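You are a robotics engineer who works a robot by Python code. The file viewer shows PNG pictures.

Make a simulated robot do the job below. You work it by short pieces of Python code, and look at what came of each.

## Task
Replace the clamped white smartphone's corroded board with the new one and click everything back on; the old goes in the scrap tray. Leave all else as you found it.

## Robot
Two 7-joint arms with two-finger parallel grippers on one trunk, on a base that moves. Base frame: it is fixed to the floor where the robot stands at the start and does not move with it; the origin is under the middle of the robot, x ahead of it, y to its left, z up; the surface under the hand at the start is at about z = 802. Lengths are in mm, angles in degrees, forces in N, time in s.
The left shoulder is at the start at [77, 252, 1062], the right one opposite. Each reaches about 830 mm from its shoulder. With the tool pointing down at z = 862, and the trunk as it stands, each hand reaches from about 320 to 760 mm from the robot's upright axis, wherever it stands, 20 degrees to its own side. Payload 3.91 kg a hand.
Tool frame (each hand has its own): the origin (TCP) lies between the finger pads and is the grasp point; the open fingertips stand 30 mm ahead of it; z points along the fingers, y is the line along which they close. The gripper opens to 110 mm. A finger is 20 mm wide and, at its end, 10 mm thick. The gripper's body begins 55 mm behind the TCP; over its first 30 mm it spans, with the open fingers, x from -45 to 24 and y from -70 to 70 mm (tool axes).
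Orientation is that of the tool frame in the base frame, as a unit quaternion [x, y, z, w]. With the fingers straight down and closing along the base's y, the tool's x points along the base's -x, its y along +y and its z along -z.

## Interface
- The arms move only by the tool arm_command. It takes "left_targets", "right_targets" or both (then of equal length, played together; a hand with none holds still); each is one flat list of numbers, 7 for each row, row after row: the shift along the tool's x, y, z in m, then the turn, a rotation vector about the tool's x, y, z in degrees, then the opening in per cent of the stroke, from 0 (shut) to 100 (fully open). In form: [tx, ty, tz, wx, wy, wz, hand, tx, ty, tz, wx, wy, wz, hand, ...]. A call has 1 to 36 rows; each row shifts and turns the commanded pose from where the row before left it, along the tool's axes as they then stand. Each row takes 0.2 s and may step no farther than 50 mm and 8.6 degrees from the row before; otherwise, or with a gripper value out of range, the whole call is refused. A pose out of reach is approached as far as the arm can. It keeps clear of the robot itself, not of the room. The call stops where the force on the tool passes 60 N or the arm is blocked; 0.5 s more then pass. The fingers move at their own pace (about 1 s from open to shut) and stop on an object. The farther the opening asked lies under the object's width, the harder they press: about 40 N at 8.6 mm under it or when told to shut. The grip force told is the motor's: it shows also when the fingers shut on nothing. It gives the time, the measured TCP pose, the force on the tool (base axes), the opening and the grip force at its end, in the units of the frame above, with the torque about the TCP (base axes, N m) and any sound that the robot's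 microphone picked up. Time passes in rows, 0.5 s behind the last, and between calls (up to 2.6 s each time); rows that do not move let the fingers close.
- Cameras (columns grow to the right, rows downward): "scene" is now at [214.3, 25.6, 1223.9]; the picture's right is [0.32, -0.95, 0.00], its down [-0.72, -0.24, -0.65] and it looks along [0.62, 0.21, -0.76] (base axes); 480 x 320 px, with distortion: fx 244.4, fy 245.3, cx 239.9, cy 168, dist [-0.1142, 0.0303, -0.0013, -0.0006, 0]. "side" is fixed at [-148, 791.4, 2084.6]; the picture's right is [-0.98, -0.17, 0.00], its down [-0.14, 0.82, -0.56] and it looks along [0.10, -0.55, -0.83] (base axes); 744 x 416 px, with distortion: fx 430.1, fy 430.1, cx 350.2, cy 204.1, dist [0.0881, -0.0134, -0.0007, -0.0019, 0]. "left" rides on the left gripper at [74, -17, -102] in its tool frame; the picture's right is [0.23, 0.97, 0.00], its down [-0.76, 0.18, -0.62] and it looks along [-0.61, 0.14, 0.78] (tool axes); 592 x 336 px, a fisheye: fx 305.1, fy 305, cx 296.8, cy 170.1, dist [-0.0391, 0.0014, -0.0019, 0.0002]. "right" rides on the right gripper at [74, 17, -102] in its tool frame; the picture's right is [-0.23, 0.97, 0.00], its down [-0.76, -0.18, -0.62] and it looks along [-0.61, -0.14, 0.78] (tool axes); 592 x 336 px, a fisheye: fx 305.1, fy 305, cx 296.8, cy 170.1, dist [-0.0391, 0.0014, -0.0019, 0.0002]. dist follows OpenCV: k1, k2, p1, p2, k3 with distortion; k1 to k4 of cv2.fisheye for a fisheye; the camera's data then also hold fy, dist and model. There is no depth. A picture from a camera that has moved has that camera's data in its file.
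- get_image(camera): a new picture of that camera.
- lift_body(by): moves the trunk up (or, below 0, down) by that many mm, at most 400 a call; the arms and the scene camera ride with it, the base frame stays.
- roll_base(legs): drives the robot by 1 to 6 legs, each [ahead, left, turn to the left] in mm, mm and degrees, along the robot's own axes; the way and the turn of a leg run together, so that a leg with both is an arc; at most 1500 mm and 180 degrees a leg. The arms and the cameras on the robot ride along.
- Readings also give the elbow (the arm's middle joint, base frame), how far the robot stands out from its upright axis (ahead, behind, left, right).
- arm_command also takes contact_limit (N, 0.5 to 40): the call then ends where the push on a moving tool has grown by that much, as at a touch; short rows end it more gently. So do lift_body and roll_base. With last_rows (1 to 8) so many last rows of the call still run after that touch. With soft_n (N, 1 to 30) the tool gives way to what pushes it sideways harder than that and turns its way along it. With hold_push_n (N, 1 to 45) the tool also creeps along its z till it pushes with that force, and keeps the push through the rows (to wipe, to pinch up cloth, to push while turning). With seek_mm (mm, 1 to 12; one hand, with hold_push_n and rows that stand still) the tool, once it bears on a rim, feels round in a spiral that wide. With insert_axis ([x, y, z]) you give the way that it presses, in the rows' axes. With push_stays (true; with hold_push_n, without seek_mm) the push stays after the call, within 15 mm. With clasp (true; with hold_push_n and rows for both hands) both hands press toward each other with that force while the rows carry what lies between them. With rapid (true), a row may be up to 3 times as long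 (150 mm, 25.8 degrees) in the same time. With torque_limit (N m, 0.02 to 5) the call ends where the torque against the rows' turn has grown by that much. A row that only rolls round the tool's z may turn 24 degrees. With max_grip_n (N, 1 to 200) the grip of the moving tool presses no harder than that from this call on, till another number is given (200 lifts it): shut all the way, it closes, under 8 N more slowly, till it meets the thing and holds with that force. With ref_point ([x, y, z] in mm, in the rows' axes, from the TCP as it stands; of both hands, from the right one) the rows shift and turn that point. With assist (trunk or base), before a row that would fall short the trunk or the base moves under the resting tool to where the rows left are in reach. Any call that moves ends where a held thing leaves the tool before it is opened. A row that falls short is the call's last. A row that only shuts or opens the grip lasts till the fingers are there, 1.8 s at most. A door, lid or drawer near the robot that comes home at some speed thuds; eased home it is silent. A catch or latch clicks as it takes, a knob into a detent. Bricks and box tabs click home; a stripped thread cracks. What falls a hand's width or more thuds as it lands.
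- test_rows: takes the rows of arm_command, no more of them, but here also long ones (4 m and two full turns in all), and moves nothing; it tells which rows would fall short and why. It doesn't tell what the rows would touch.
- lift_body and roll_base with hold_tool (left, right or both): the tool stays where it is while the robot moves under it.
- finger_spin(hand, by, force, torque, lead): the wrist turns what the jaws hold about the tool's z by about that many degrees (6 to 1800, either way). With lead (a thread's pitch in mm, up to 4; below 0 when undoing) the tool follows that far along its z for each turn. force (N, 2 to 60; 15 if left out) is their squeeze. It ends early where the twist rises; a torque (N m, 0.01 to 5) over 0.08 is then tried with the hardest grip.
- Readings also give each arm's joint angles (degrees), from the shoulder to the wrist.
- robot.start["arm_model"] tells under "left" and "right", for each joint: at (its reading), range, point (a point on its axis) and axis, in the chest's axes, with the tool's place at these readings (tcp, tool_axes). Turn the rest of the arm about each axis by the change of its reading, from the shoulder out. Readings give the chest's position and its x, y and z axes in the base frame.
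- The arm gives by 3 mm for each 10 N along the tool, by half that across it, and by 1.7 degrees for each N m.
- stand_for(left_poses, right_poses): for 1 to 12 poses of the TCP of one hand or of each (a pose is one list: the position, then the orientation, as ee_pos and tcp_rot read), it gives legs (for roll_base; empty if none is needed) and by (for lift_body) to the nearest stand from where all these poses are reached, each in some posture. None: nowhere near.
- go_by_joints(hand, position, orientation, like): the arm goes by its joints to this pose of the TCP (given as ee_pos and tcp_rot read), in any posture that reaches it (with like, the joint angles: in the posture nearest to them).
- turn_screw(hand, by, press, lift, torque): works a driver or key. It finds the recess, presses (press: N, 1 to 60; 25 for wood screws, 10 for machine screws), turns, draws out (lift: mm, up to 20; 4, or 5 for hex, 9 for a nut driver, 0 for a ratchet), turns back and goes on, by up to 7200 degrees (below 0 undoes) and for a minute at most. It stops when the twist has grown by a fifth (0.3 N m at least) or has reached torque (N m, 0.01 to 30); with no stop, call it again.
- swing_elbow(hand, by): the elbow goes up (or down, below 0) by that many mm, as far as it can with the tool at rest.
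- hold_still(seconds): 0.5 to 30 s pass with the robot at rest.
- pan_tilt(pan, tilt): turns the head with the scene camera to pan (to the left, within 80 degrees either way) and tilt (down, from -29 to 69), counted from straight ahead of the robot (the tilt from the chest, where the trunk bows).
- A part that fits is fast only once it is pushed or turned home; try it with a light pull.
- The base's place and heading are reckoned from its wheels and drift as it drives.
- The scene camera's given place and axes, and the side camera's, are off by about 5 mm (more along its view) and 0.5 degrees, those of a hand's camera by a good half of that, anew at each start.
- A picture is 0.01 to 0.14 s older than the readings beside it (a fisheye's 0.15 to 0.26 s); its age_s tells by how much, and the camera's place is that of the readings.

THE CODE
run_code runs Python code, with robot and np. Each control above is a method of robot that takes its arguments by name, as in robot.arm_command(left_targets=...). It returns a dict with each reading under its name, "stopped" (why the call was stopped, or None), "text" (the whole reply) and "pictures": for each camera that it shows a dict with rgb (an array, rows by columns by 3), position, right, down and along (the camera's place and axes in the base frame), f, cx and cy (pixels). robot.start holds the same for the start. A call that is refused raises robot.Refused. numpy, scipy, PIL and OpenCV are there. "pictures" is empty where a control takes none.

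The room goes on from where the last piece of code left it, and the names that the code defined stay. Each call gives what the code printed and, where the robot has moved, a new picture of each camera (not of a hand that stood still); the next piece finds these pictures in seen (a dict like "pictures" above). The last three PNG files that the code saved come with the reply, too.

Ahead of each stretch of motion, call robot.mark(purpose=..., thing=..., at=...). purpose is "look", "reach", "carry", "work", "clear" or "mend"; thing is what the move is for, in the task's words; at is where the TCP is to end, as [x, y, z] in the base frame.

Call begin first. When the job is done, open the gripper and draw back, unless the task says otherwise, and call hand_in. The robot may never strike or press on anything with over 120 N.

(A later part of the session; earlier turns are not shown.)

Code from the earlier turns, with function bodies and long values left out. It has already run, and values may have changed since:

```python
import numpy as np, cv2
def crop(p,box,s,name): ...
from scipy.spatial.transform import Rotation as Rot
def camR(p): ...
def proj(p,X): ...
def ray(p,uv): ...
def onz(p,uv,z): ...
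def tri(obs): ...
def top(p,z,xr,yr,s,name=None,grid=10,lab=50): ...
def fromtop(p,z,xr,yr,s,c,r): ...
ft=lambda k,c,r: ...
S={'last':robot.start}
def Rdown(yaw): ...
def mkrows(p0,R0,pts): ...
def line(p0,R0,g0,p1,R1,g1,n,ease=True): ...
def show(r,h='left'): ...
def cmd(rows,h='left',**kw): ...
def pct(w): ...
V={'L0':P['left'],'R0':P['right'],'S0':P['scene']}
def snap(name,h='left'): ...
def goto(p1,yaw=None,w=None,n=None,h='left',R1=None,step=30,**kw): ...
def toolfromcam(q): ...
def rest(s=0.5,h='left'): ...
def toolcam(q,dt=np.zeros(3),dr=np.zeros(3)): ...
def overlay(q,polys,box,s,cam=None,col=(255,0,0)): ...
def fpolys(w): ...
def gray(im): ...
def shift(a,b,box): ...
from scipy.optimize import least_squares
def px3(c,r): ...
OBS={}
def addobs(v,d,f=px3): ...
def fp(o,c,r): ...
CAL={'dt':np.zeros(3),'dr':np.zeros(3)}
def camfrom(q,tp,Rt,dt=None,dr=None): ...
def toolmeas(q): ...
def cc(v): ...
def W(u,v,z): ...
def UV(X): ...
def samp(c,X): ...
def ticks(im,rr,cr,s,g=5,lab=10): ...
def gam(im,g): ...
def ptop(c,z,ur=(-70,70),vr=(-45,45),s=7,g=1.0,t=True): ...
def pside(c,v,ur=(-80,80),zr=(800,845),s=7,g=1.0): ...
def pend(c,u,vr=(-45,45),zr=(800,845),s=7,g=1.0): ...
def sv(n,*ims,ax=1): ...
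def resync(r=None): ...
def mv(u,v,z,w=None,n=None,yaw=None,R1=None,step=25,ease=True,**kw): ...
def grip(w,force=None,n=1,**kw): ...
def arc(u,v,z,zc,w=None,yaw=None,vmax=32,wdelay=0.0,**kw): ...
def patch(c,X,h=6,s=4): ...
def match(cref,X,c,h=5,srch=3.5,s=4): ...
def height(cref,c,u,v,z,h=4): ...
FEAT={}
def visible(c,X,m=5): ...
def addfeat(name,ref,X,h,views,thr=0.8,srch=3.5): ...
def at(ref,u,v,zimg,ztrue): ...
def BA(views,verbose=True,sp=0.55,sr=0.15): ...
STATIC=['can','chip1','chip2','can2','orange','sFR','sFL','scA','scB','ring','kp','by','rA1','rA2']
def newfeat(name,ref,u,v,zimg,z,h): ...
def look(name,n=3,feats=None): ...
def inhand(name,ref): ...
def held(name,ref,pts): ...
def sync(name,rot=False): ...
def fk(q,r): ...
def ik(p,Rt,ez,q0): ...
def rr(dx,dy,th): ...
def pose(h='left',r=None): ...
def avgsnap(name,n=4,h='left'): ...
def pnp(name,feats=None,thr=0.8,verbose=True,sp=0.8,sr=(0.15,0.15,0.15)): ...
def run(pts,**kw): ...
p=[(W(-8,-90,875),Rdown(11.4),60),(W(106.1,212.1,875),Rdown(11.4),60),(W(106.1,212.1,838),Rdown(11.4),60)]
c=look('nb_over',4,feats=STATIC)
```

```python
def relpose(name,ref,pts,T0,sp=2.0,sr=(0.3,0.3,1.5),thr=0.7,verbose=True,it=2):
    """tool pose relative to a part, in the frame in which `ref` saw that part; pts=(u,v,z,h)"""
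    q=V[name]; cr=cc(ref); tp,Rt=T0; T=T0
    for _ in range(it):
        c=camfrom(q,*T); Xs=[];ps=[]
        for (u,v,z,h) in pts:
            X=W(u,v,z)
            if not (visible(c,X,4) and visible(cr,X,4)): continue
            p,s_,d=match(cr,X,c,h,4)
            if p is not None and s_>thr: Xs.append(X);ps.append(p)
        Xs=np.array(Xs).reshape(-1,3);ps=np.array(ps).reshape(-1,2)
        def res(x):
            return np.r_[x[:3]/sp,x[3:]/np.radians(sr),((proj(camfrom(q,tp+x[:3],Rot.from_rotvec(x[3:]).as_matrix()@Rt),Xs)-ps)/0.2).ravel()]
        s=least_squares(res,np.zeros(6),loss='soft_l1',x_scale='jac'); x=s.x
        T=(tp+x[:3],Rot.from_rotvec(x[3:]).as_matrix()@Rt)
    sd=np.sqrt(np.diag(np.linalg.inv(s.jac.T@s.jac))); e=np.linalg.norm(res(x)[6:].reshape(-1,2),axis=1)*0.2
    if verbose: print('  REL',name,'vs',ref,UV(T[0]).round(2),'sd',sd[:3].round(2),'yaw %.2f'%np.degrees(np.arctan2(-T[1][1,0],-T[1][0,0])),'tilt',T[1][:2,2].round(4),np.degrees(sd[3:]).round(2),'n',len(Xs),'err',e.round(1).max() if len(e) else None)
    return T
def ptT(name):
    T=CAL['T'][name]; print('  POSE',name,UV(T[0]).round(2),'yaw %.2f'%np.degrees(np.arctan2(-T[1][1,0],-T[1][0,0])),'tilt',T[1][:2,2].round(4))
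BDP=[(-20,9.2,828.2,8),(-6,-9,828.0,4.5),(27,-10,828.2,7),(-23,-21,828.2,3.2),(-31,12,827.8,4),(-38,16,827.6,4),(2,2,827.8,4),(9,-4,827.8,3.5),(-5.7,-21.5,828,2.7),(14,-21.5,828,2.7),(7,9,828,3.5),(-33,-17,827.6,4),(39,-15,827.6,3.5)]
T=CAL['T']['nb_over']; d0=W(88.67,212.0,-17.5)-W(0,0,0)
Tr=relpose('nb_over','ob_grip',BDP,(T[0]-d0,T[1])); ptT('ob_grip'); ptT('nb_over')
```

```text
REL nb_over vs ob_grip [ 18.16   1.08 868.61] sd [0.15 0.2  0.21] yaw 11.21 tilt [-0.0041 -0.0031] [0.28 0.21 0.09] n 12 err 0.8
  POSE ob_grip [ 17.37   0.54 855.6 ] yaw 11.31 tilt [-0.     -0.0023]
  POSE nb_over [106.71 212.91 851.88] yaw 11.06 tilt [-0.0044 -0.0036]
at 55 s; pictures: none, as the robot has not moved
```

```python
def delta(du,dv,dz): return W(du,dv,dz)-W(0,0,0)
def corrR(Rnow,Rwant,gain=1.0):
    rv=(Rwant*Rot.from_matrix(Rnow).inv()).as_rotvec()
    return Rot.from_rotvec(rv*gain)*S['cR']
p1=S['cp']+(W(17.4,0.15,856.0)-Tr[0]); R1=corrR(Tr[1],Rdown(11.36),0.7)
r=run(line(S['cp'],S['cR'],S['g'],p1,R1,pct(55),4),contact_limit=2.5)
c=look('nb_pre',4,feats=STATIC); T=CAL['T']['nb_pre']
Tr=relpose('nb_pre','ob_grip',BDP,(T[0]-d0,T[1]))
sv('a',ptop(camfrom(V['nb_pre'],*Tr),827,ur=(-40,56),vr=(-35,35),s=9,g=0.7),ptop(cc('ob_pre2'),827,ur=(-40,56),vr=(-35,35),s=9,g=0.7))
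```

```text
t 56.7 pos [596.9 380.2 837.9] yaw 11.59 zaxis [ 0.0018  0.0022 -1.    ] F [0.3, -1.0, 0.5] T [0.04, 0.02, 0.03] w 55.1 gf 0.0 stop None
   ["left joints allow a turn about the tool's z of: [190.0, -150.0]"]
   uvz [103.  211.3 837.9] cmd [105.3 211.2 837.4] q [-52.1, 121.5, 73.1, 68.2, 97.2, -80.0, 20.1]
  PNP nb_pre [105.41 211.99 837.76] sd [0.13 0.11 0.29] yaw 11.54 tilt [0.0026 0.0015] 5 bad [] vs reading [1.6 0.8 0.1] [ 0.02 -0.02 -0.03]
  REL nb_pre vs ob_grip [ 16.73   0.09 855.02] sd [0.09 0.13 0.15] yaw 11.62 tilt [0.0014 0.0021] [0.27 0.19 0.07] n 13 err 0.5
at 57 s; pictures: scene, left, side, a.png
```

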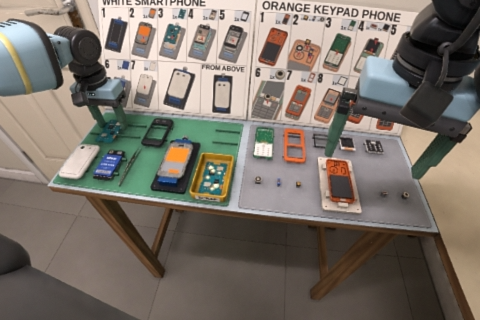

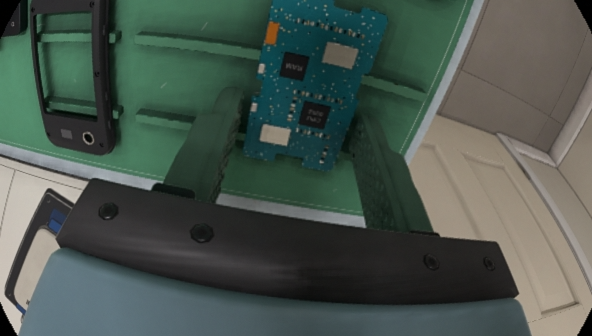

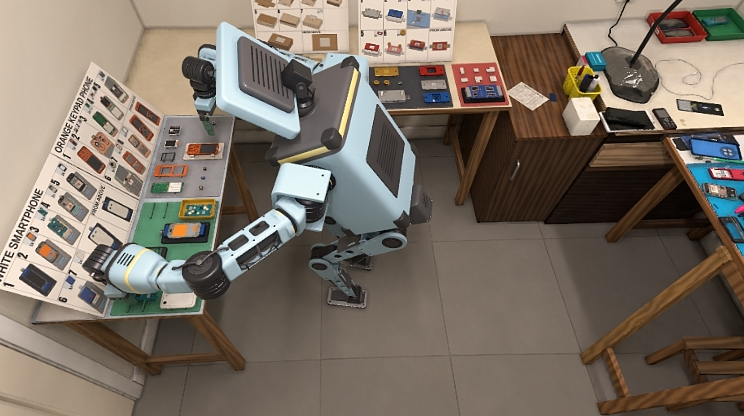

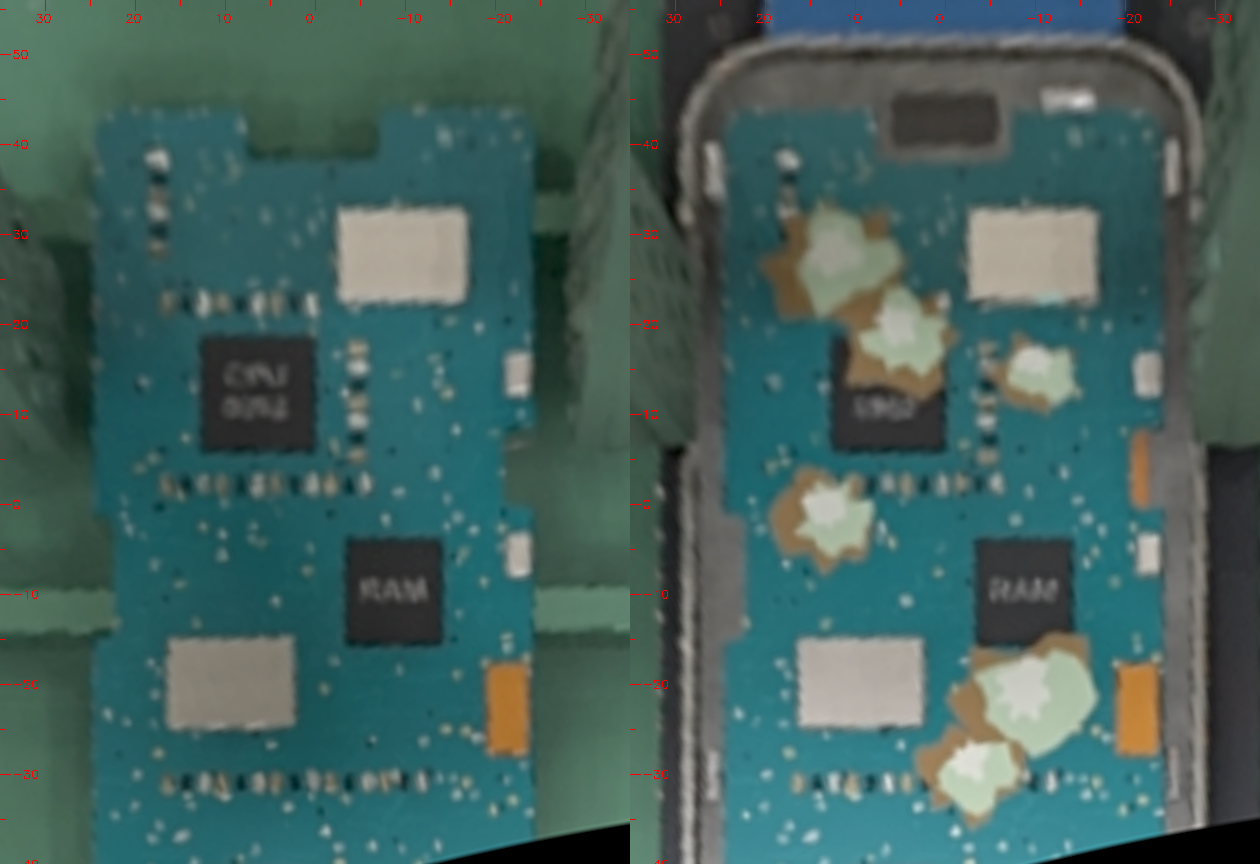

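```python
p1=S['cp']+(W(17.4,0.15,856.1)-Tr[0]); R1=corrR(Tr[1],Rdown(11.4),0.4)
r=run([(p1,R1,S['g'])])
c=look('nb_pre2',4,feats=STATIC); T=CAL['T']['nb_pre2']
Tr=relpose('nb_pre2','ob_grip',BDP,(T[0]-d0,T[1]))
```

```text
t 57.2 pos [598.2 381.4 837.2] yaw 11.59 zaxis [ 0.0018  0.0022 -1.    ] F [0.1, -0.3, 0.4] T [0.02, 0.0, 0.01] w 55.1 gf 0.0 stop None
   ["left joints allow a turn about the tool's z of: [190.0, -150.0]"]
   uvz [104.5 212.2 837.2] cmd [106.  211.2 838.5] q [-52.0, 121.5, 73.1, 68.2, 97.2, -80.1, 20.1]
  PNP nb_pre2 [105.42 211.88 837.69] sd [0.13 0.11 0.32] yaw 11.50 tilt [0.003 0.003] 5 bad [] vs reading [ 0.2 -0.  -0.6] [ 0.   -0.02 -0.03]
  REL nb_pre2 vs ob_grip [ 16.76  -0.   854.91] sd [0.1  0.13 0.16] yaw 11.55 tilt [0.0011 0.0022] [0.27 0.21 0.07] n 13 err 0.3
at 57 s; pictures: scene, side
```

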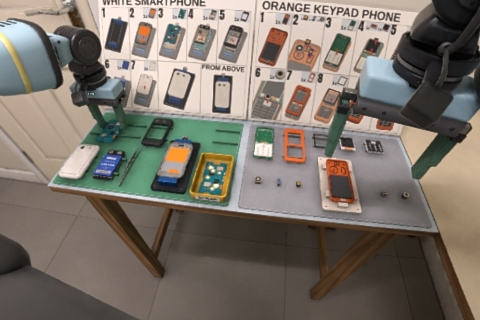

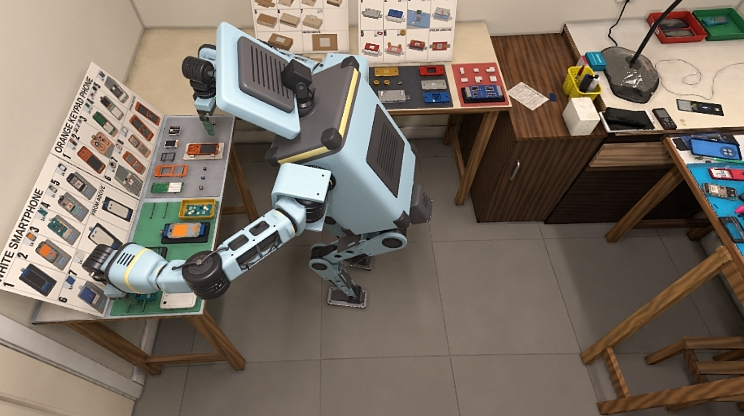

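```python
r=run([(S['cp']+delta(0,0,1.2),S['cR'],S['g'])])
c=look('nb_pre3',4,feats=STATIC); T=CAL['T']['nb_pre3']
Tr=relpose('nb_pre3','ob_grip',BDP,(T[0]-d0,T[1]))
```

```text
t 57.7 pos [598.1 380.5 839.4] yaw 11.59 zaxis [ 0.0018  0.0022 -1.    ] F [0.6, 0.2, -0.2] T [-0.01, -0.03, -0.05] w 55.1 gf 0.1 stop None
   ["left joints allow a turn about the tool's z of: [190.0, -150.0]"]
   uvz [104.2 211.4 839.4] cmd [106.  211.2 839.7] q [-51.9, 121.4, 73.1, 68.3, 97.2, -80.2, 20.1]
  PNP nb_pre3 [105.46 211.86 838.78] sd [0.15 0.12 0.34] yaw 11.50 tilt [0.0021 0.0033] 5 bad [('chip1', np.float64(0.7))] vs reading [ 0.7  0.5 -0.6] [ 0.    0.   -0.06]
  REL nb_pre3 vs ob_grip [ 16.86  -0.06 855.9 ] sd [0.1  0.14 0.17] yaw 11.55 tilt [-0.0009  0.0022] [0.28 0.21 0.07] n 13 err 0.5
at 58 s; pictures: scene, side
```

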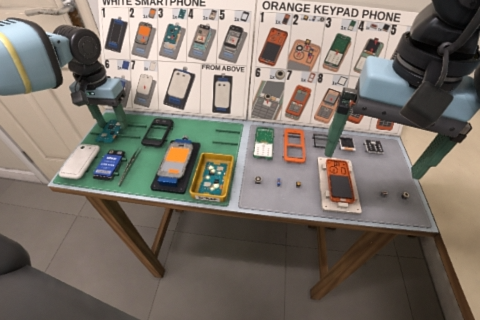

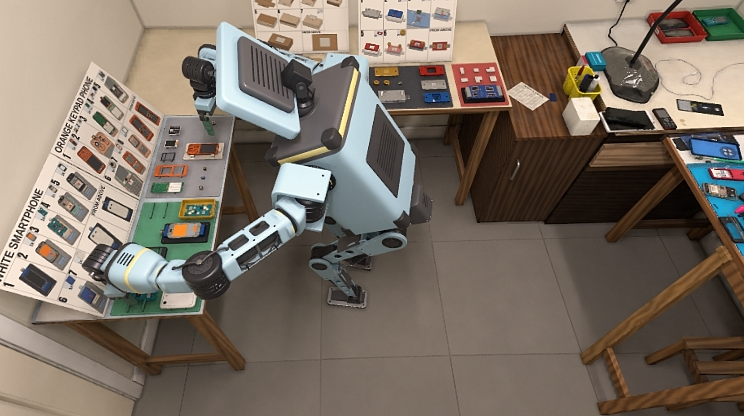

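```python
r=grip(0,22)
c=look('nb_grip',4,feats=STATIC); T=CAL['T']['nb_grip']
Tr=relpose('nb_grip','ob_grip',BDP,CAL['T']['ob_grip'])
sv('a',ptop(camfrom(V['nb_grip'],*Tr),827,ur=(-40,56),vr=(-35,35),s=9,g=0.7),ptop(cc('ob_grip'),827,ur=(-40,56),vr=(-35,35),s=9,g=0.7))
sv('b',ptop(cc('ob_up'),810,ur=(-90,130),vr=(-240,290),s=2.6,g=0.8),ptop(cc('ob_grip'),810,ur=(-90,130),vr=(-240,290),s=2.6,g=0.8),ax=0)
```

```text
t 58.6 pos [598.  380.6 839.5] yaw 11.59 zaxis [ 0.0016  0.0042 -1.    ] F [0.6, 0.1, -0.5] T [0.01, 0.04, 0.02] w 48.1 gf 19.0 stop None
   ["left joints allow a turn about the tool's z of: [190.0, -150.0]"]
   uvz [104.1 211.5 839.5] cmd [106.  211.2 839.7] q [-51.9, 121.4, 73.1, 68.3, 97.2, -80.2, 20.2]
  PNP nb_grip [105.88 212.27 839.83] sd [0.14 0.11 0.32] yaw 11.07 tilt [0.0022 0.0041] 5 bad [] vs reading [1.1 0.9 0.3] [ 0.02 -0.01 -0.51]
  REL nb_grip vs ob_grip [ 17.32   0.52 857.  ] sd [0.1  0.14 0.16] yaw 11.01 tilt [-0.0015 -0.0022] [0.27 0.19 0.07] n 13 err 0.4
at 59 s; pictures: scene, left, side, a.png, b.png
```

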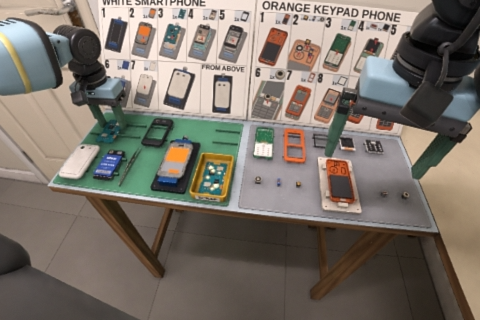

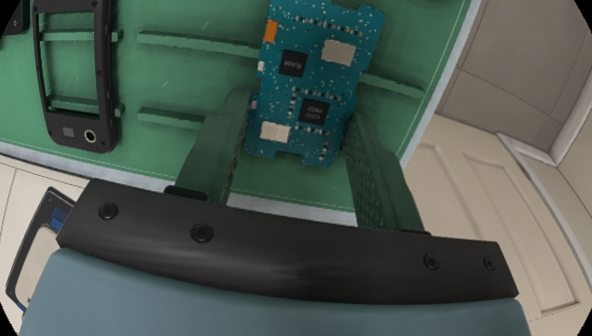

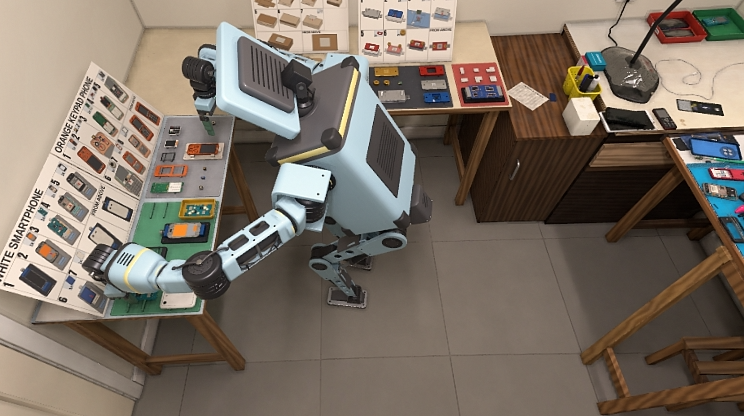

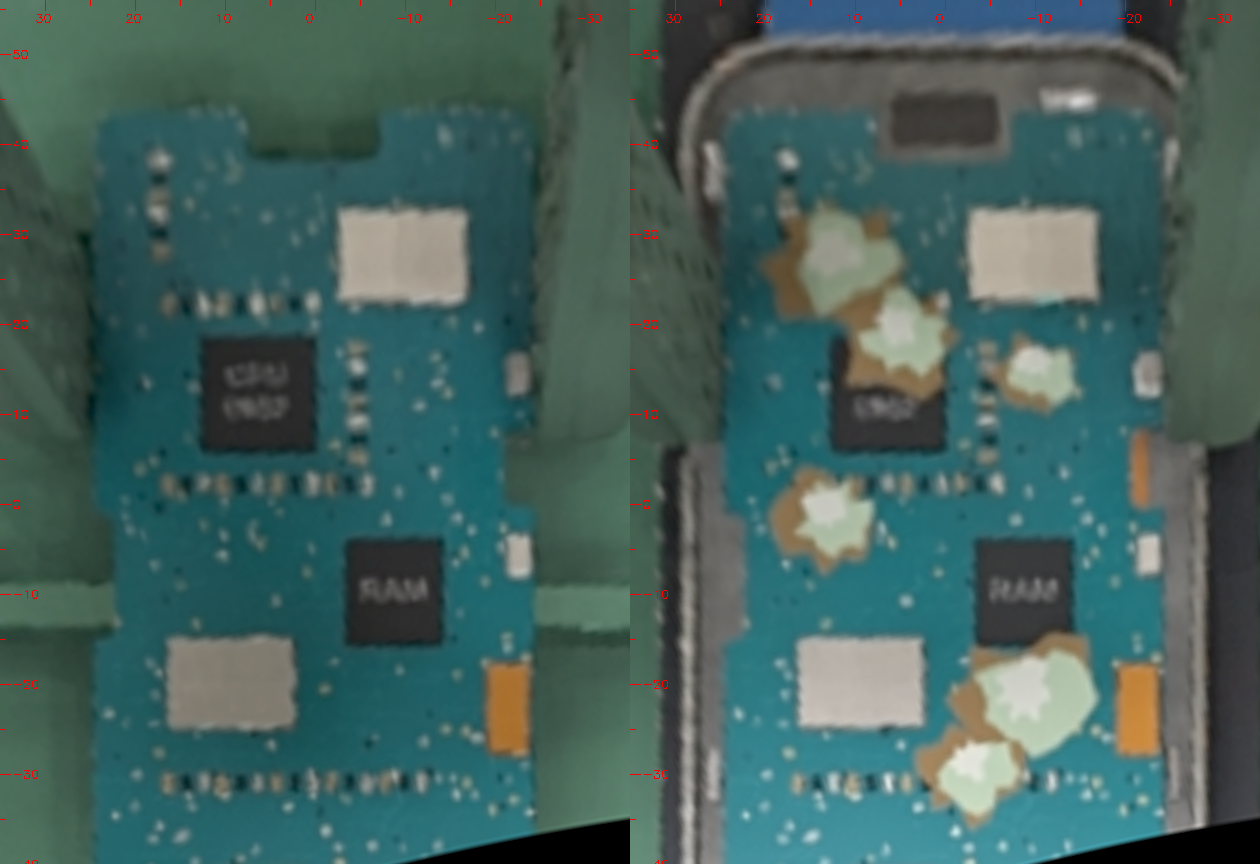

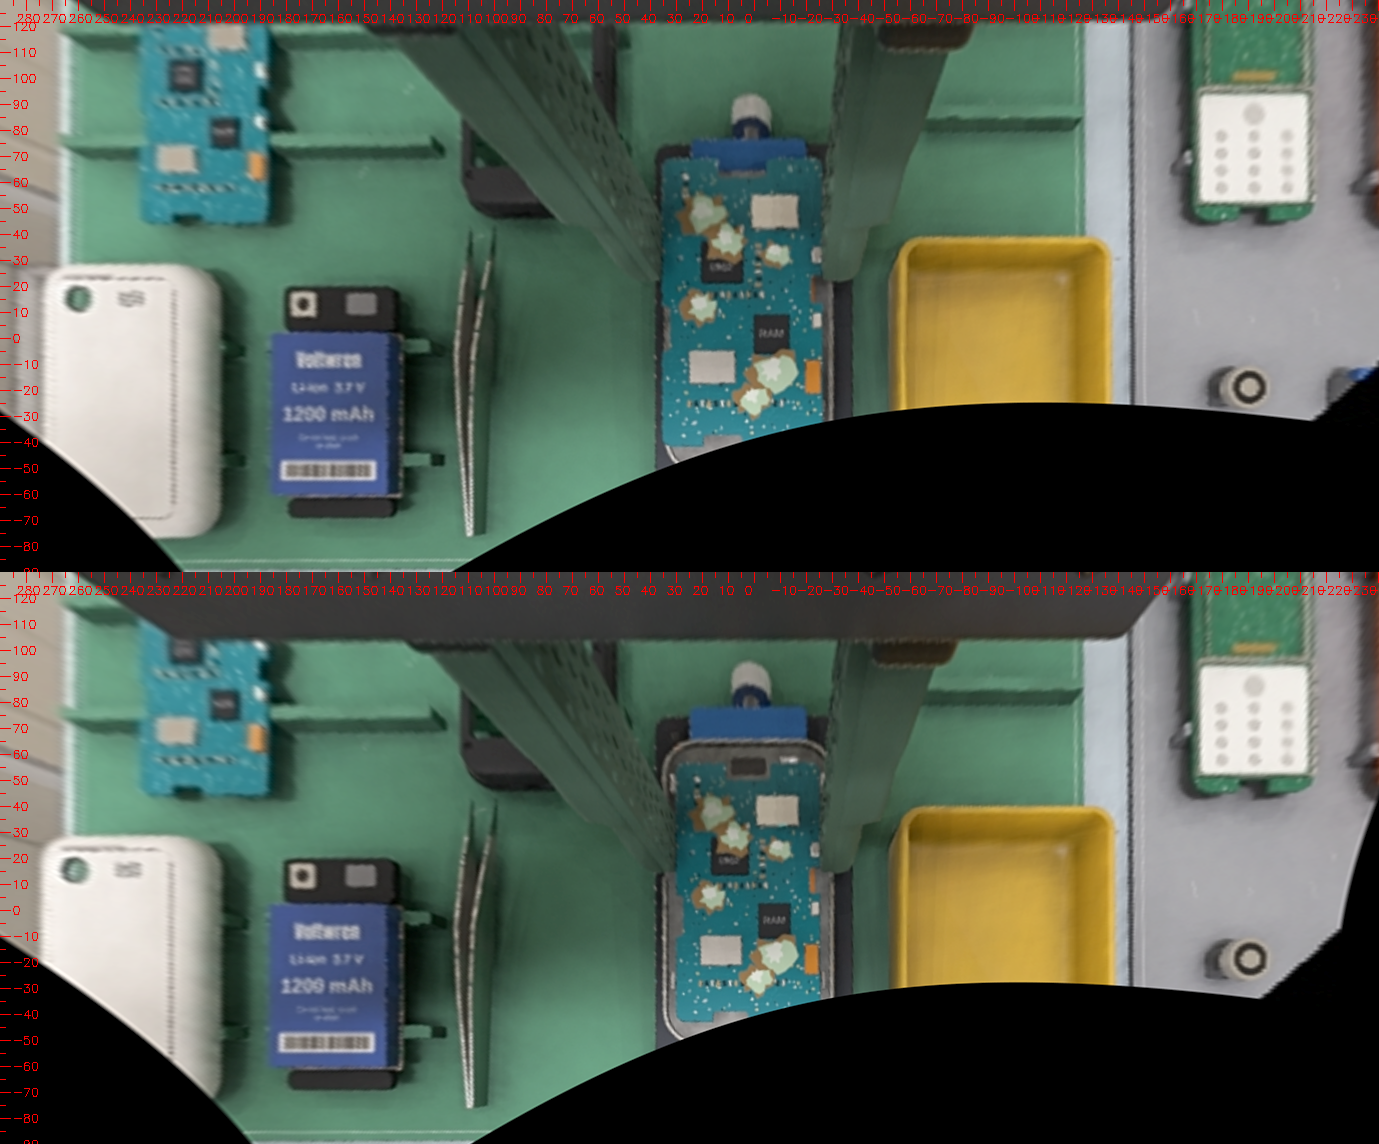

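```python
for k in ['can','chip1','chip2','can2','orange']: STATIC.remove(k)
robot.mark(purpose='carry',thing='new board',at=W(17.4,0.4,857).tolist())
r=run(line(S['cp'],S['cR'],S['g'],S['cp']+[0,0,12],S['cR'],0,3))
avgsnap('nb_up',4)
Tr=relpose('nb_up','ob_grip',BDP,CAL['T']['ob_grip'])
# more fixed marks, seen from where the old board was gripped
ref='ob_grip'; NEWF=[('A_bar1',(-51,176,810,815.3),5),('A_bar2',(-51,153,810,815.3),5),('A_volt',(-8,164,810,815.3),6),('A_cam',(13.5,175,810,812.5),6),('A_spk',(13.5,152.5,810,812.5),6),
 ('B_hole',(15,262,810,816),6),('B_spk',(15,242,810,816),6),('kp2',(58,-179,810,810.3),5),('kp3',(58,-204,810,810.3),5),('kp4',(101,-191,810,810.3),7),('trFR',(37,-134,810,824),4),('trFL',(37,-60,810,824),4),('jawFL',(76,22,810,824),3.5),('jawFR',(76,-19,810,824),3.5),('knob',(90,0,810,820),7)]
vs=['ob_top','ob_pre','after_step','ob_pre2','ob_up','ob_tray','ob_dropped','nb_over','nb_pre']
for n,a,h in NEWF:
    got=addfeat(n,ref,at(ref,*a),h,vs,thr=0.75); CAL['X'][n]=FEAT[n]['X']
    obs=[(cc(v),OBS[(v,n)]) for v in [ref]+[g[0] for g in got]]
    X,e=tri(obs) if len(obs)>1 else (None,[0]); print(n,UV(FEAT[n]['X']).round(1),None if X is None else UV(X).round(1),np.abs(e).max(),[g[0] for g in got])
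```

```text
t 59.6 pos [598.2 380.8 850.1] yaw 11.59 zaxis [ 0.0018  0.0022 -1.    ] F [-0.1, 0.0, 0.2] T [0.0, 0.03, -0.01] w 48.1 gf 19.1 stop None
   ["left joints allow a turn about the tool's z of: [190.0, -150.0]"]
   uvz [104.4 211.6 850.1] cmd [106.  211.2 851.7] q [-50.6, 121.4, 73.1, 68.3, 97.3, -81.5, 20.1]
  REL nb_up vs ob_grip [ 17.3    0.52 857.  ] sd [0.1  0.14 0.16] yaw 11.01 tilt [-0.0011 -0.0023] [0.27 0.19 0.07] n 13 err 0.4
A_bar1 [-51.1 169.  815.3] [-51.  169.6 814.8] 0.1 ['ob_top', 'ob_pre', 'after_step', 'ob_pre2', 'ob_up']
A_bar2 [-51.1 146.8 815.3] [-51.1 146.1 816. ] 0.1 ['ob_top', 'ob_pre', 'after_step', 'ob_pre2', 'ob_up', 'ob_tray', 'ob_dropped']
A_volt [ -9.6 157.4 815.3] [ -9.7 157.4 815.4] 0.2 ['ob_top', 'ob_pre', 'after_step', 'ob_pre2', 'ob_up', 'ob_tray', 'ob_dropped']
A_cam [ 12.4 171.7 812.5] [ 12.4 171.8 812.5] 0.1 ['ob_top', 'ob_pre', 'after_step', 'ob_pre2', 'ob_up', 'ob_tray', 'ob_dropped']
A_spk [ 12.4 149.6 812.5] [ 12.3 149.3 812.7] 0.1 ['ob_top', 'ob_pre', 'after_step', 'ob_pre2', 'ob_up', 'ob_tray', 'ob_dropped']
B_hole [ 12.2 250.5 816. ] [ 12.  249.2 816.6] 0.2 ['ob_top', 'ob_pre', 'after_step', 'ob_pre2', 'ob_up', 'ob_tray', 'ob_dropped']
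B_spk [ 12.2 231.4 816. ] [ 11.9 230.2 816.8] 0.2 ['ob_top', 'ob_pre', 'after_step', 'ob_pre2', 'ob_up', 'ob_tray', 'ob_dropped']
kp2 [  57.8 -178.7  810.3] [  57.7 -178.5  810.4] 0.3 ['ob_top', 'ob_pre', 'after_step', 'ob_pre2', 'ob_up', 'ob_tray', 'ob_dropped']
kp3 [  57.8 -203.6  810.3] [  57.8 -203.7  810.2] 0.3 ['ob_top', 'ob_pre', 'after_step', 'ob_pre2', 'ob_up', 'ob_tray', 'ob_dropped']
kp4 [ 100.7 -190.6  810.3] [ 101.7 -191.9  809.3] 0.1 ['ob_top', 'ob_pre', 'after_step', 'ob_pre2', 'ob_up']
trFR [  28.3 -122.7  824. ] [  28.2 -122.6  824.2] 0.1 ['ob_top', 'ob_pre', 'after_step', 'ob_pre2', 'ob_up']
trFL [ 28.3 -55.8 824. ] [ 28.6 -56.  823.7] 0.3 ['ob_top', 'ob_pre', 'after_step', 'ob_pre2', 'ob_up', 'ob_tray', 'ob_dropped']
jawFL [ 63.6  18.3 824. ] [ 65.3  18.7 821.9] 0.4 ['ob_top', 'ob_pre', 'after_step', 'ob_pre2', 'ob_up']
jawFR [ 63.6 -18.8 824. ] [ 64.2 -18.9 823.4] 0.3 ['ob_top', 'ob_pre', 'after_step', 'ob_pre2', 'ob_up']
knob [ 80.2  -1.1 820. ] [ 76.9  -1.5 823.3] 0.2 ['ob_top', 'ob_pre', 'after_step', 'ob_pre2', 'ob_up']
at 60 s; pictures: scene, left, side
```

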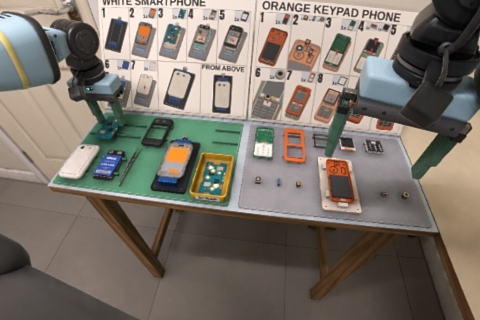

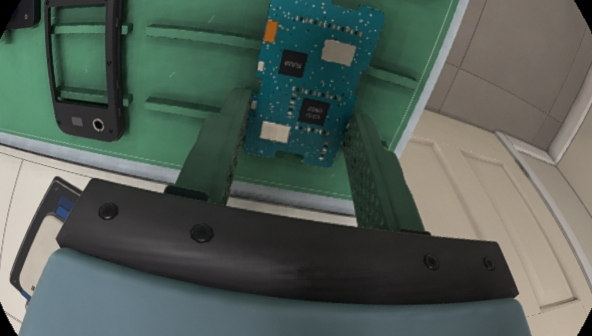

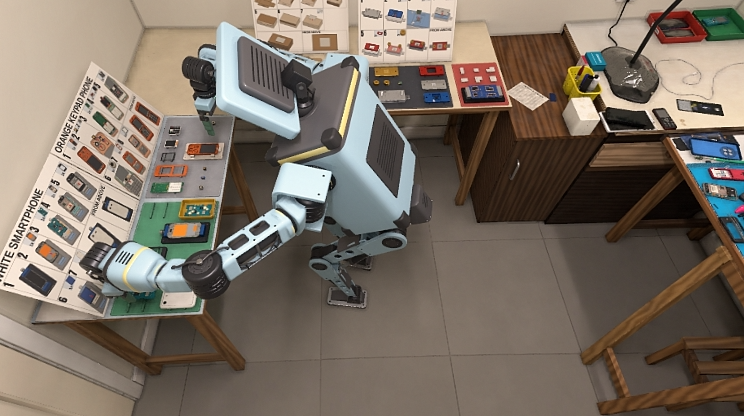

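```python
for n,a,h in NEWF:
    obs=[(cc(v),OBS[(v,n)]) for v in ['ob_grip']+vs if (v,n) in OBS]; X,e=tri(obs)
    FEAT[n]['X']=onz(cc('ob_grip'),OBS[('ob_grip',n)],X[2])[0]; CAL['X'][n]=FEAT[n]['X']
AF=[n for n,a,h in NEWF if n.startswith('A_')]; BF=['B_hole','B_spk']
STATIC+=[n for n,a,h in NEWF if n[:2] not in('A_','B_')]
TB=Tr
r=arc(17.3,0.5,864,872,yaw=11.0,vmax=28)
c=look('nb_hover',4,feats=STATIC+AF+BF)
Tr=relpose('nb_hover','ob_grip',BDP,CAL['T']['ob_grip'])
sv('a',ptop(c,827,ur=(-40,66),vr=(-35,35),s=9,g=0.7),ptop(cc('ob_grip'),827,ur=(-40,66),vr=(-35,35),s=9,g=0.7))
```

```text
t 62.4 pos [553.8 156.5 863.2] yaw 11.14 zaxis [ 0.0002 -0.002  -1.    ] F [0.6, 0.2, -0.6] T [0.01, 0.0, -0.03] w 48.1 gf 19.7 stop None
   ["left joints allow a turn about the tool's z of: [230.0, -110.0]"]
   uvz [ 16.5   0.5 863.2] cmd [ 17.3   0.5 864. ] q [-45.2, 130.1, 71.7, 99.9, 96.6, -80.0, 59.2]
  PNP nb_hover [ 18.08   2.65 866.22] sd [0.22 0.18 0.29] yaw 11.08 tilt [ 0.0001 -0.002 ] 10 bad [] vs reading [0.8 2.4 2.3] [0.06 0.03 0.04]
  REL nb_hover vs ob_grip [ 17.26   0.49 856.94] sd [0.09 0.14 0.15] yaw 11.00 tilt [ 0.0001 -0.0008] [0.27 0.18 0.07] n 13 err 0.5
at 62 s; pictures: scene, left, side, a.png
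```

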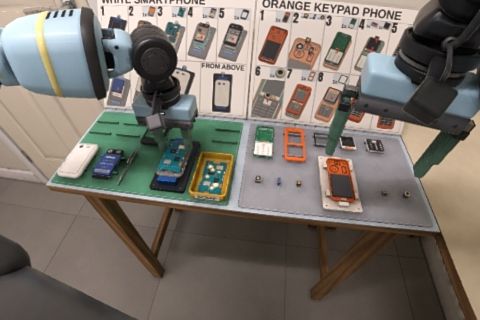

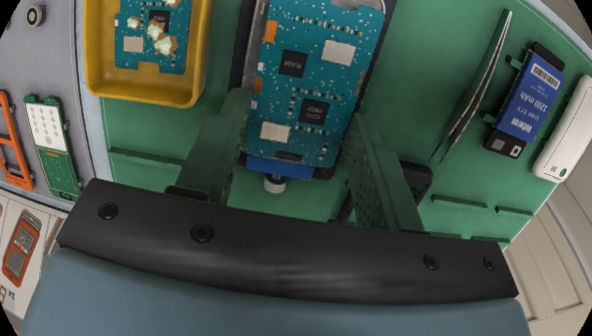

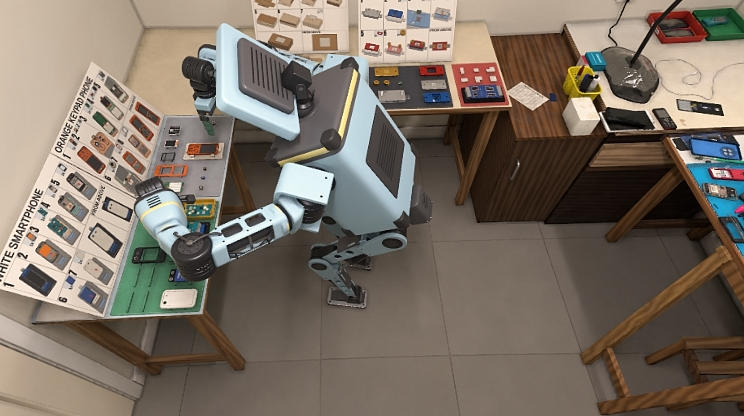

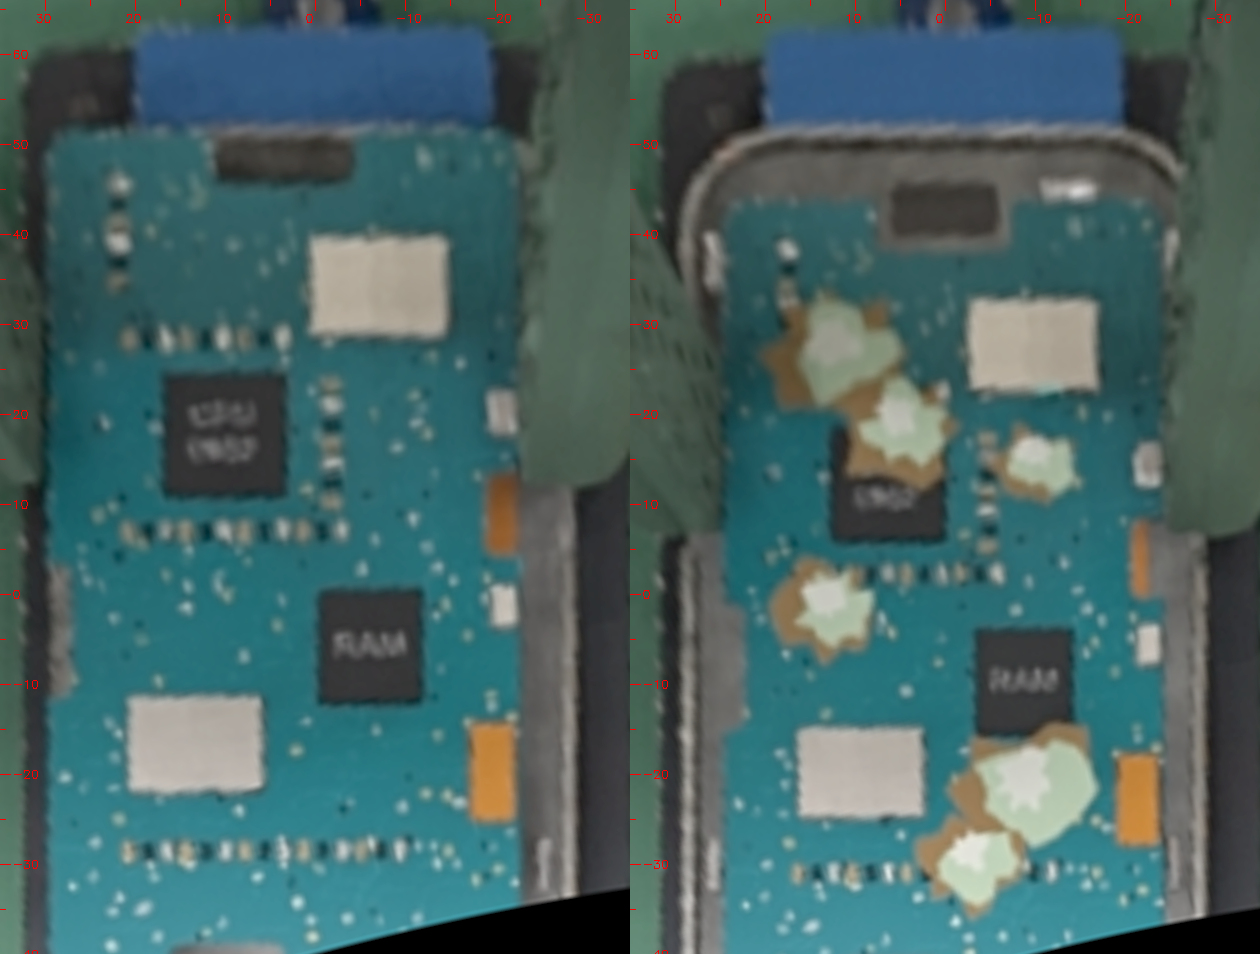

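```python
def pnp(name,feats=None,thr=0.8,verbose=True,sp=1.3,sr=(0.15,0.15,0.15)):
    q=V[name]; tp,Rt=toolmeas(q); tp=0.5*(tp+q['tp']); T=(tp,Rt)
    for it in range(2):
        c=camfrom(q,*T); Xs=[];ps=[];ns=[]
        for k in (feats or STATIC):
            f=FEAT[k]
            if not visible(c,f['X']): continue
            p,s_,d=match(cc(f['ref']),f['X'],c,f['h'],6 if it==0 else 3)
            if p is not None and s_>thr: Xs.append(f['X']);ps.append(p);ns.append(k);OBS[(name,k)]=p
        Xs=np.array(Xs).reshape(-1,3);ps=np.array(ps).reshape(-1,2)
        def res(x):
            c=camfrom(q,tp+x[:3],Rot.from_rotvec(x[3:]).as_matrix()@Rt)
            return np.r_[x[:3]/sp,x[3:]/np.radians(sr),((proj(c,Xs)-ps)/0.22).ravel()]
        s=least_squares(res,np.zeros(6),loss='soft_l1',x_scale='jac'); x=s.x
        T=(tp+x[:3],Rot.from_rotvec(x[3:]).as_matrix()@Rt)
    CAL['T'][name]=T
    sd=np.sqrt(np.diag(np.linalg.inv(s.jac.T@s.jac)))
    e=np.linalg.norm(res(x)[6:].reshape(-1,2),axis=1)*0.22
    if verbose: print('  PNP',name,UV(T[0]).round(2),'sd',sd[:3].round(2),'yaw %.2f'%np.degrees(np.arctan2(-T[1][1,0],-T[1][0,0])),'tilt',T[1][:2,2].round(4),len(ns),'bad',[(a,round(float(b),1)) for a,b in zip(ns,e) if b>0.6],'vs reading',x[:3].round(1))
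    return cc(name)
CUR=STATIC+AF+BF
pnp('nb_hover',CUR); 
V['chk']=dict(V['ob_grip']); pnp('chk',CUR); ptT('ob_grip')
T=CAL['T']['nb_hover']
p1=S['cp']+(W(17.3,0.5,860.5)-T[0])
r=run(line(S['cp'],S['cR'],S['g'],p1,S['cR'],0,3),contact_limit=3)
c=look('nb_hover2',4,feats=CUR)
sv('a',ptop(c,827,ur=(-40,66),vr=(-35,35),s=9,g=0.7),ptop(cc('ob_grip'),827,ur=(-40,66),vr=(-35,35),s=9,g=0.7))
```

```text
PNP nb_hover [ 18.16   2.69 866.07] sd [0.1  0.11 0.07] yaw 11.05 tilt [ 0.0004 -0.0027] 17 bad [('jawFL', 0.7)] vs reading [0.9 2.5 2.1]
  PNP chk [ 17.34   0.54 855.6 ] sd [0.08 0.08 0.06] yaw 11.31 tilt [ 0.0005 -0.0021] 17 bad [] vs reading [ 0.3  0.3 -0.1]
  POSE ob_grip [ 17.37   0.54 855.6 ] yaw 11.31 tilt [-0.     -0.0023]
t 63.4 pos [554.2 156.  857.4] yaw 11.14 zaxis [ 0.0002 -0.002  -1.    ] F [-0.1, 1.6, -0.5] T [0.05, -0.06, -0.02] w 48.1 gf 19.8 stop None
   ["left joints allow a turn about the tool's z of: [230.0, -110.0]"]
   uvz [ 16.8  -0.  857.4] cmd [ 16.4  -1.7 858.4] q [-45.7, 130.4, 71.4, 100.0, 96.2, -79.4, 59.5]
  PNP nb_hover2 [ 16.49  -0.27 859.24] sd [0.09 0.1  0.07] yaw 11.05 tilt [-0.0001 -0.0028] 17 bad [] vs reading [-0.2  0.4  0.8]
at 63 s; pictures: scene, left, side, a.png
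```

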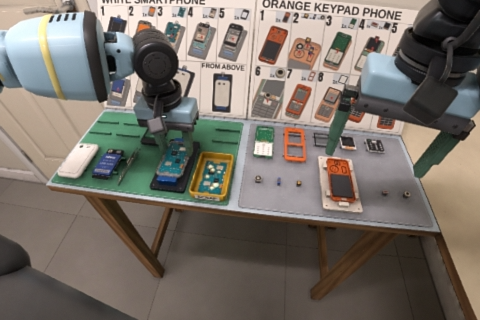

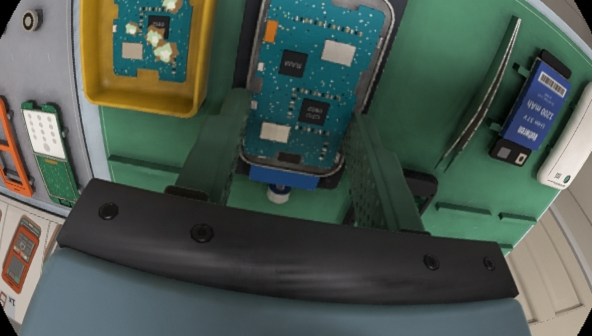

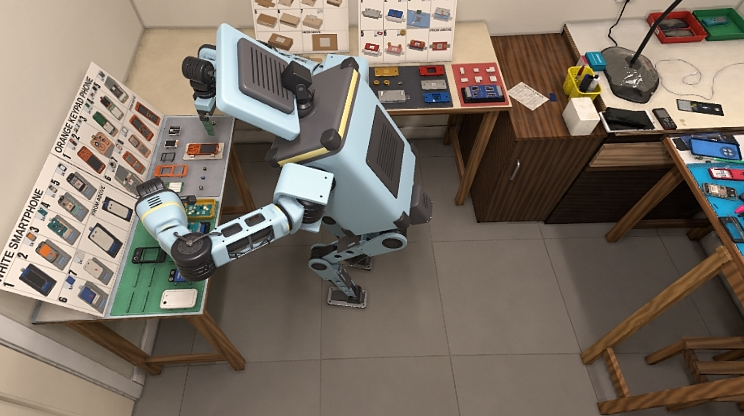

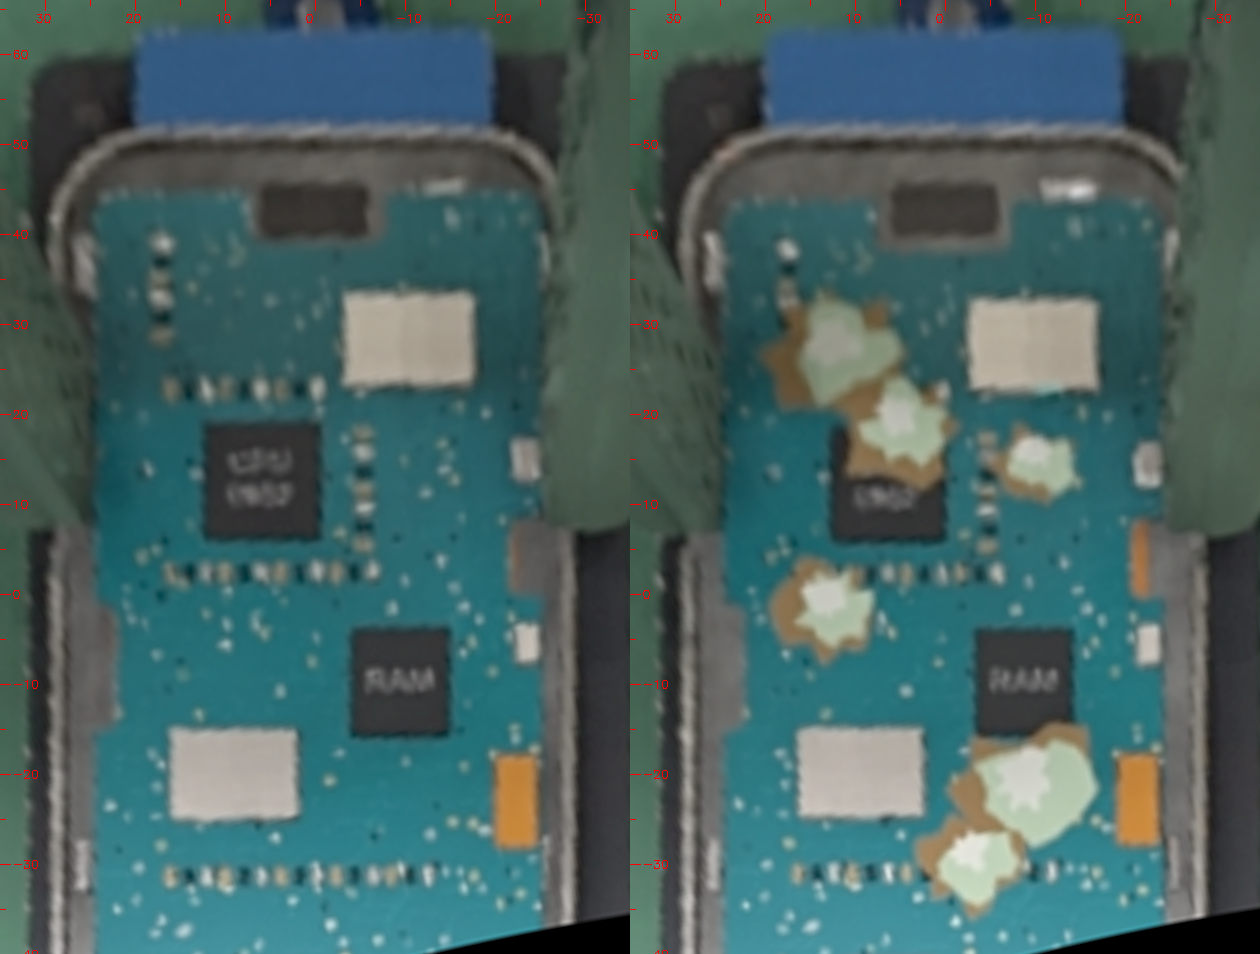

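```python
robot.mark(purpose='work',thing='new board: click it home',at=W(17.3,0.5,857).tolist())
a=S['cp']+delta(1.1,1.1,-0.3)
pts=[(a,S['cR'],0)]+line(a,S['cR'],0,a+[0,0,-6],S['cR'],0,7,False)
r=run(pts,contact_limit=12)
c=look('nb_press',4,feats=CUR)
Tr=relpose('nb_press','ob_grip',BDP,CAL['T']['ob_grip'])
sv('a',ptop(c,827,ur=(-40,66),vr=(-35,35),s=9,g=0.7),ptop(cc('ob_grip'),827,ur=(-40,66),vr=(-35,35),s=9,g=0.7))
```

```text
t 65.2 pos [552.7 156.4 855.7] yaw 11.14 zaxis [ 0.  0. -1.] F [-2.2, 3.8, 9.5] T [0.14, 0.08, -0.01] w 48.1 gf 19.8 stop None
   ["left joints allow a turn about the tool's z of: [230.0, -110.0]", 'heard: snap']
   uvz [ 15.4   0.7 855.7] cmd [ 17.5  -0.6 852.1] q [-45.8, 130.5, 71.1, 99.7, 96.0, -79.1, 59.4]
  PNP nb_press [ 17.18   0.54 856.26] sd [0.08 0.08 0.06] yaw 11.03 tilt [ 0.0012 -0.0015] 17 bad [] vs reading [1.1 0.5 0.2]
  REL nb_press vs ob_grip [ 17.2    0.44 856.31] sd [0.09 0.15 0.15] yaw 11.12 tilt [0.0013 0.0004] [0.29 0.18 0.07] n 13 err 0.6
at 65 s; pictures: scene, side, a.png
```

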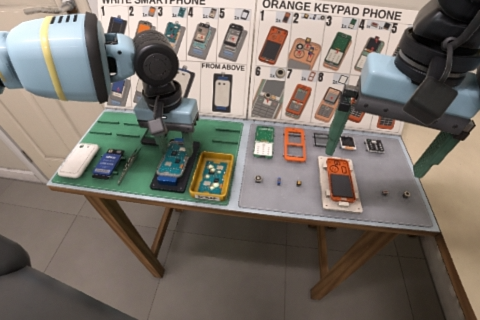

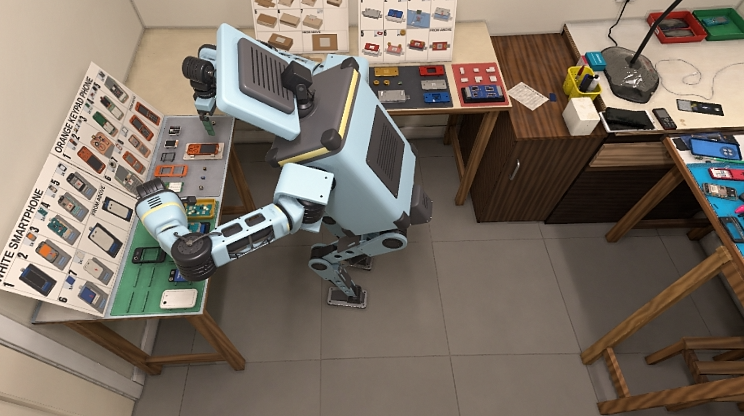

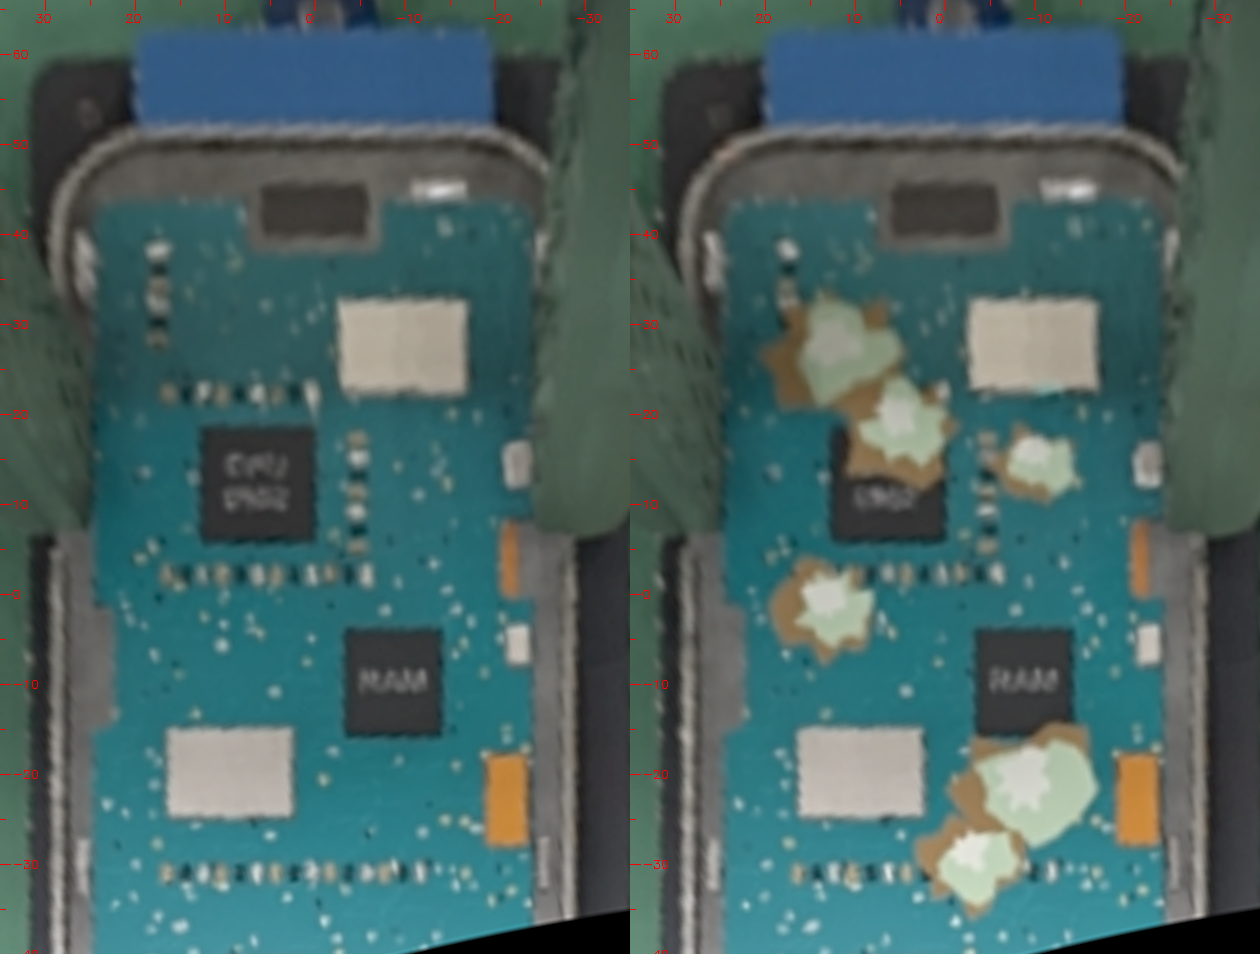

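```python
robot.mark(purpose='work',thing='new board: light pull to check',at=W(17.3,0.5,857).tolist())
def pull(dz,lat=(0,0),still=3):
    a=S['cp']+delta(lat[0],lat[1],dz)
    return run(line(S['cp'],S['cR'],S['g'],a,S['cR'],S['g'],3,False)+[(a,S['cR'],S['g'])]*still)
r=pull(4.0,(-0.2,0.5))
c=look('nb_pull',3,feats=CUR)
print([ (k,r[k]) for k in r if 'force' in k])
```

```text
t 66.5 pos [552.6 156.5 855.7] yaw 11.25 zaxis [ 0.0002 -0.002  -1.    ] F [0.0, -0.5, -0.7] T [0.06, -0.04, 0.06] w 48.1 gf 19.4 stop None
   ["left joints allow a turn about the tool's z of: [230.0, -110.0]"]
   uvz [ 15.3   0.8 855.7] cmd [ 17.3  -0.1 856.1] q [-45.7, 130.3, 71.0, 99.9, 96.0, -79.0, 59.4]
  PNP nb_pull [ 17.16   0.54 856.14] sd [0.08 0.08 0.06] yaw 11.08 tilt [ 0.002  -0.0016] 17 bad [] vs reading [1.1 0.4 0.1]
[('left_wrist_force', [0.0, -0.5, -0.7]), ('left_mean force', [-0.11, -0.13, 0.22]), ('left_grip_force', 19.4), ('right_wrist_force', [-0.3, -0.5, -0.5]), ('right_mean force', [-0.03, -0.26, -0.08]), ('right_grip_force', 0.1)]
at 67 s; pictures: scene, side
```

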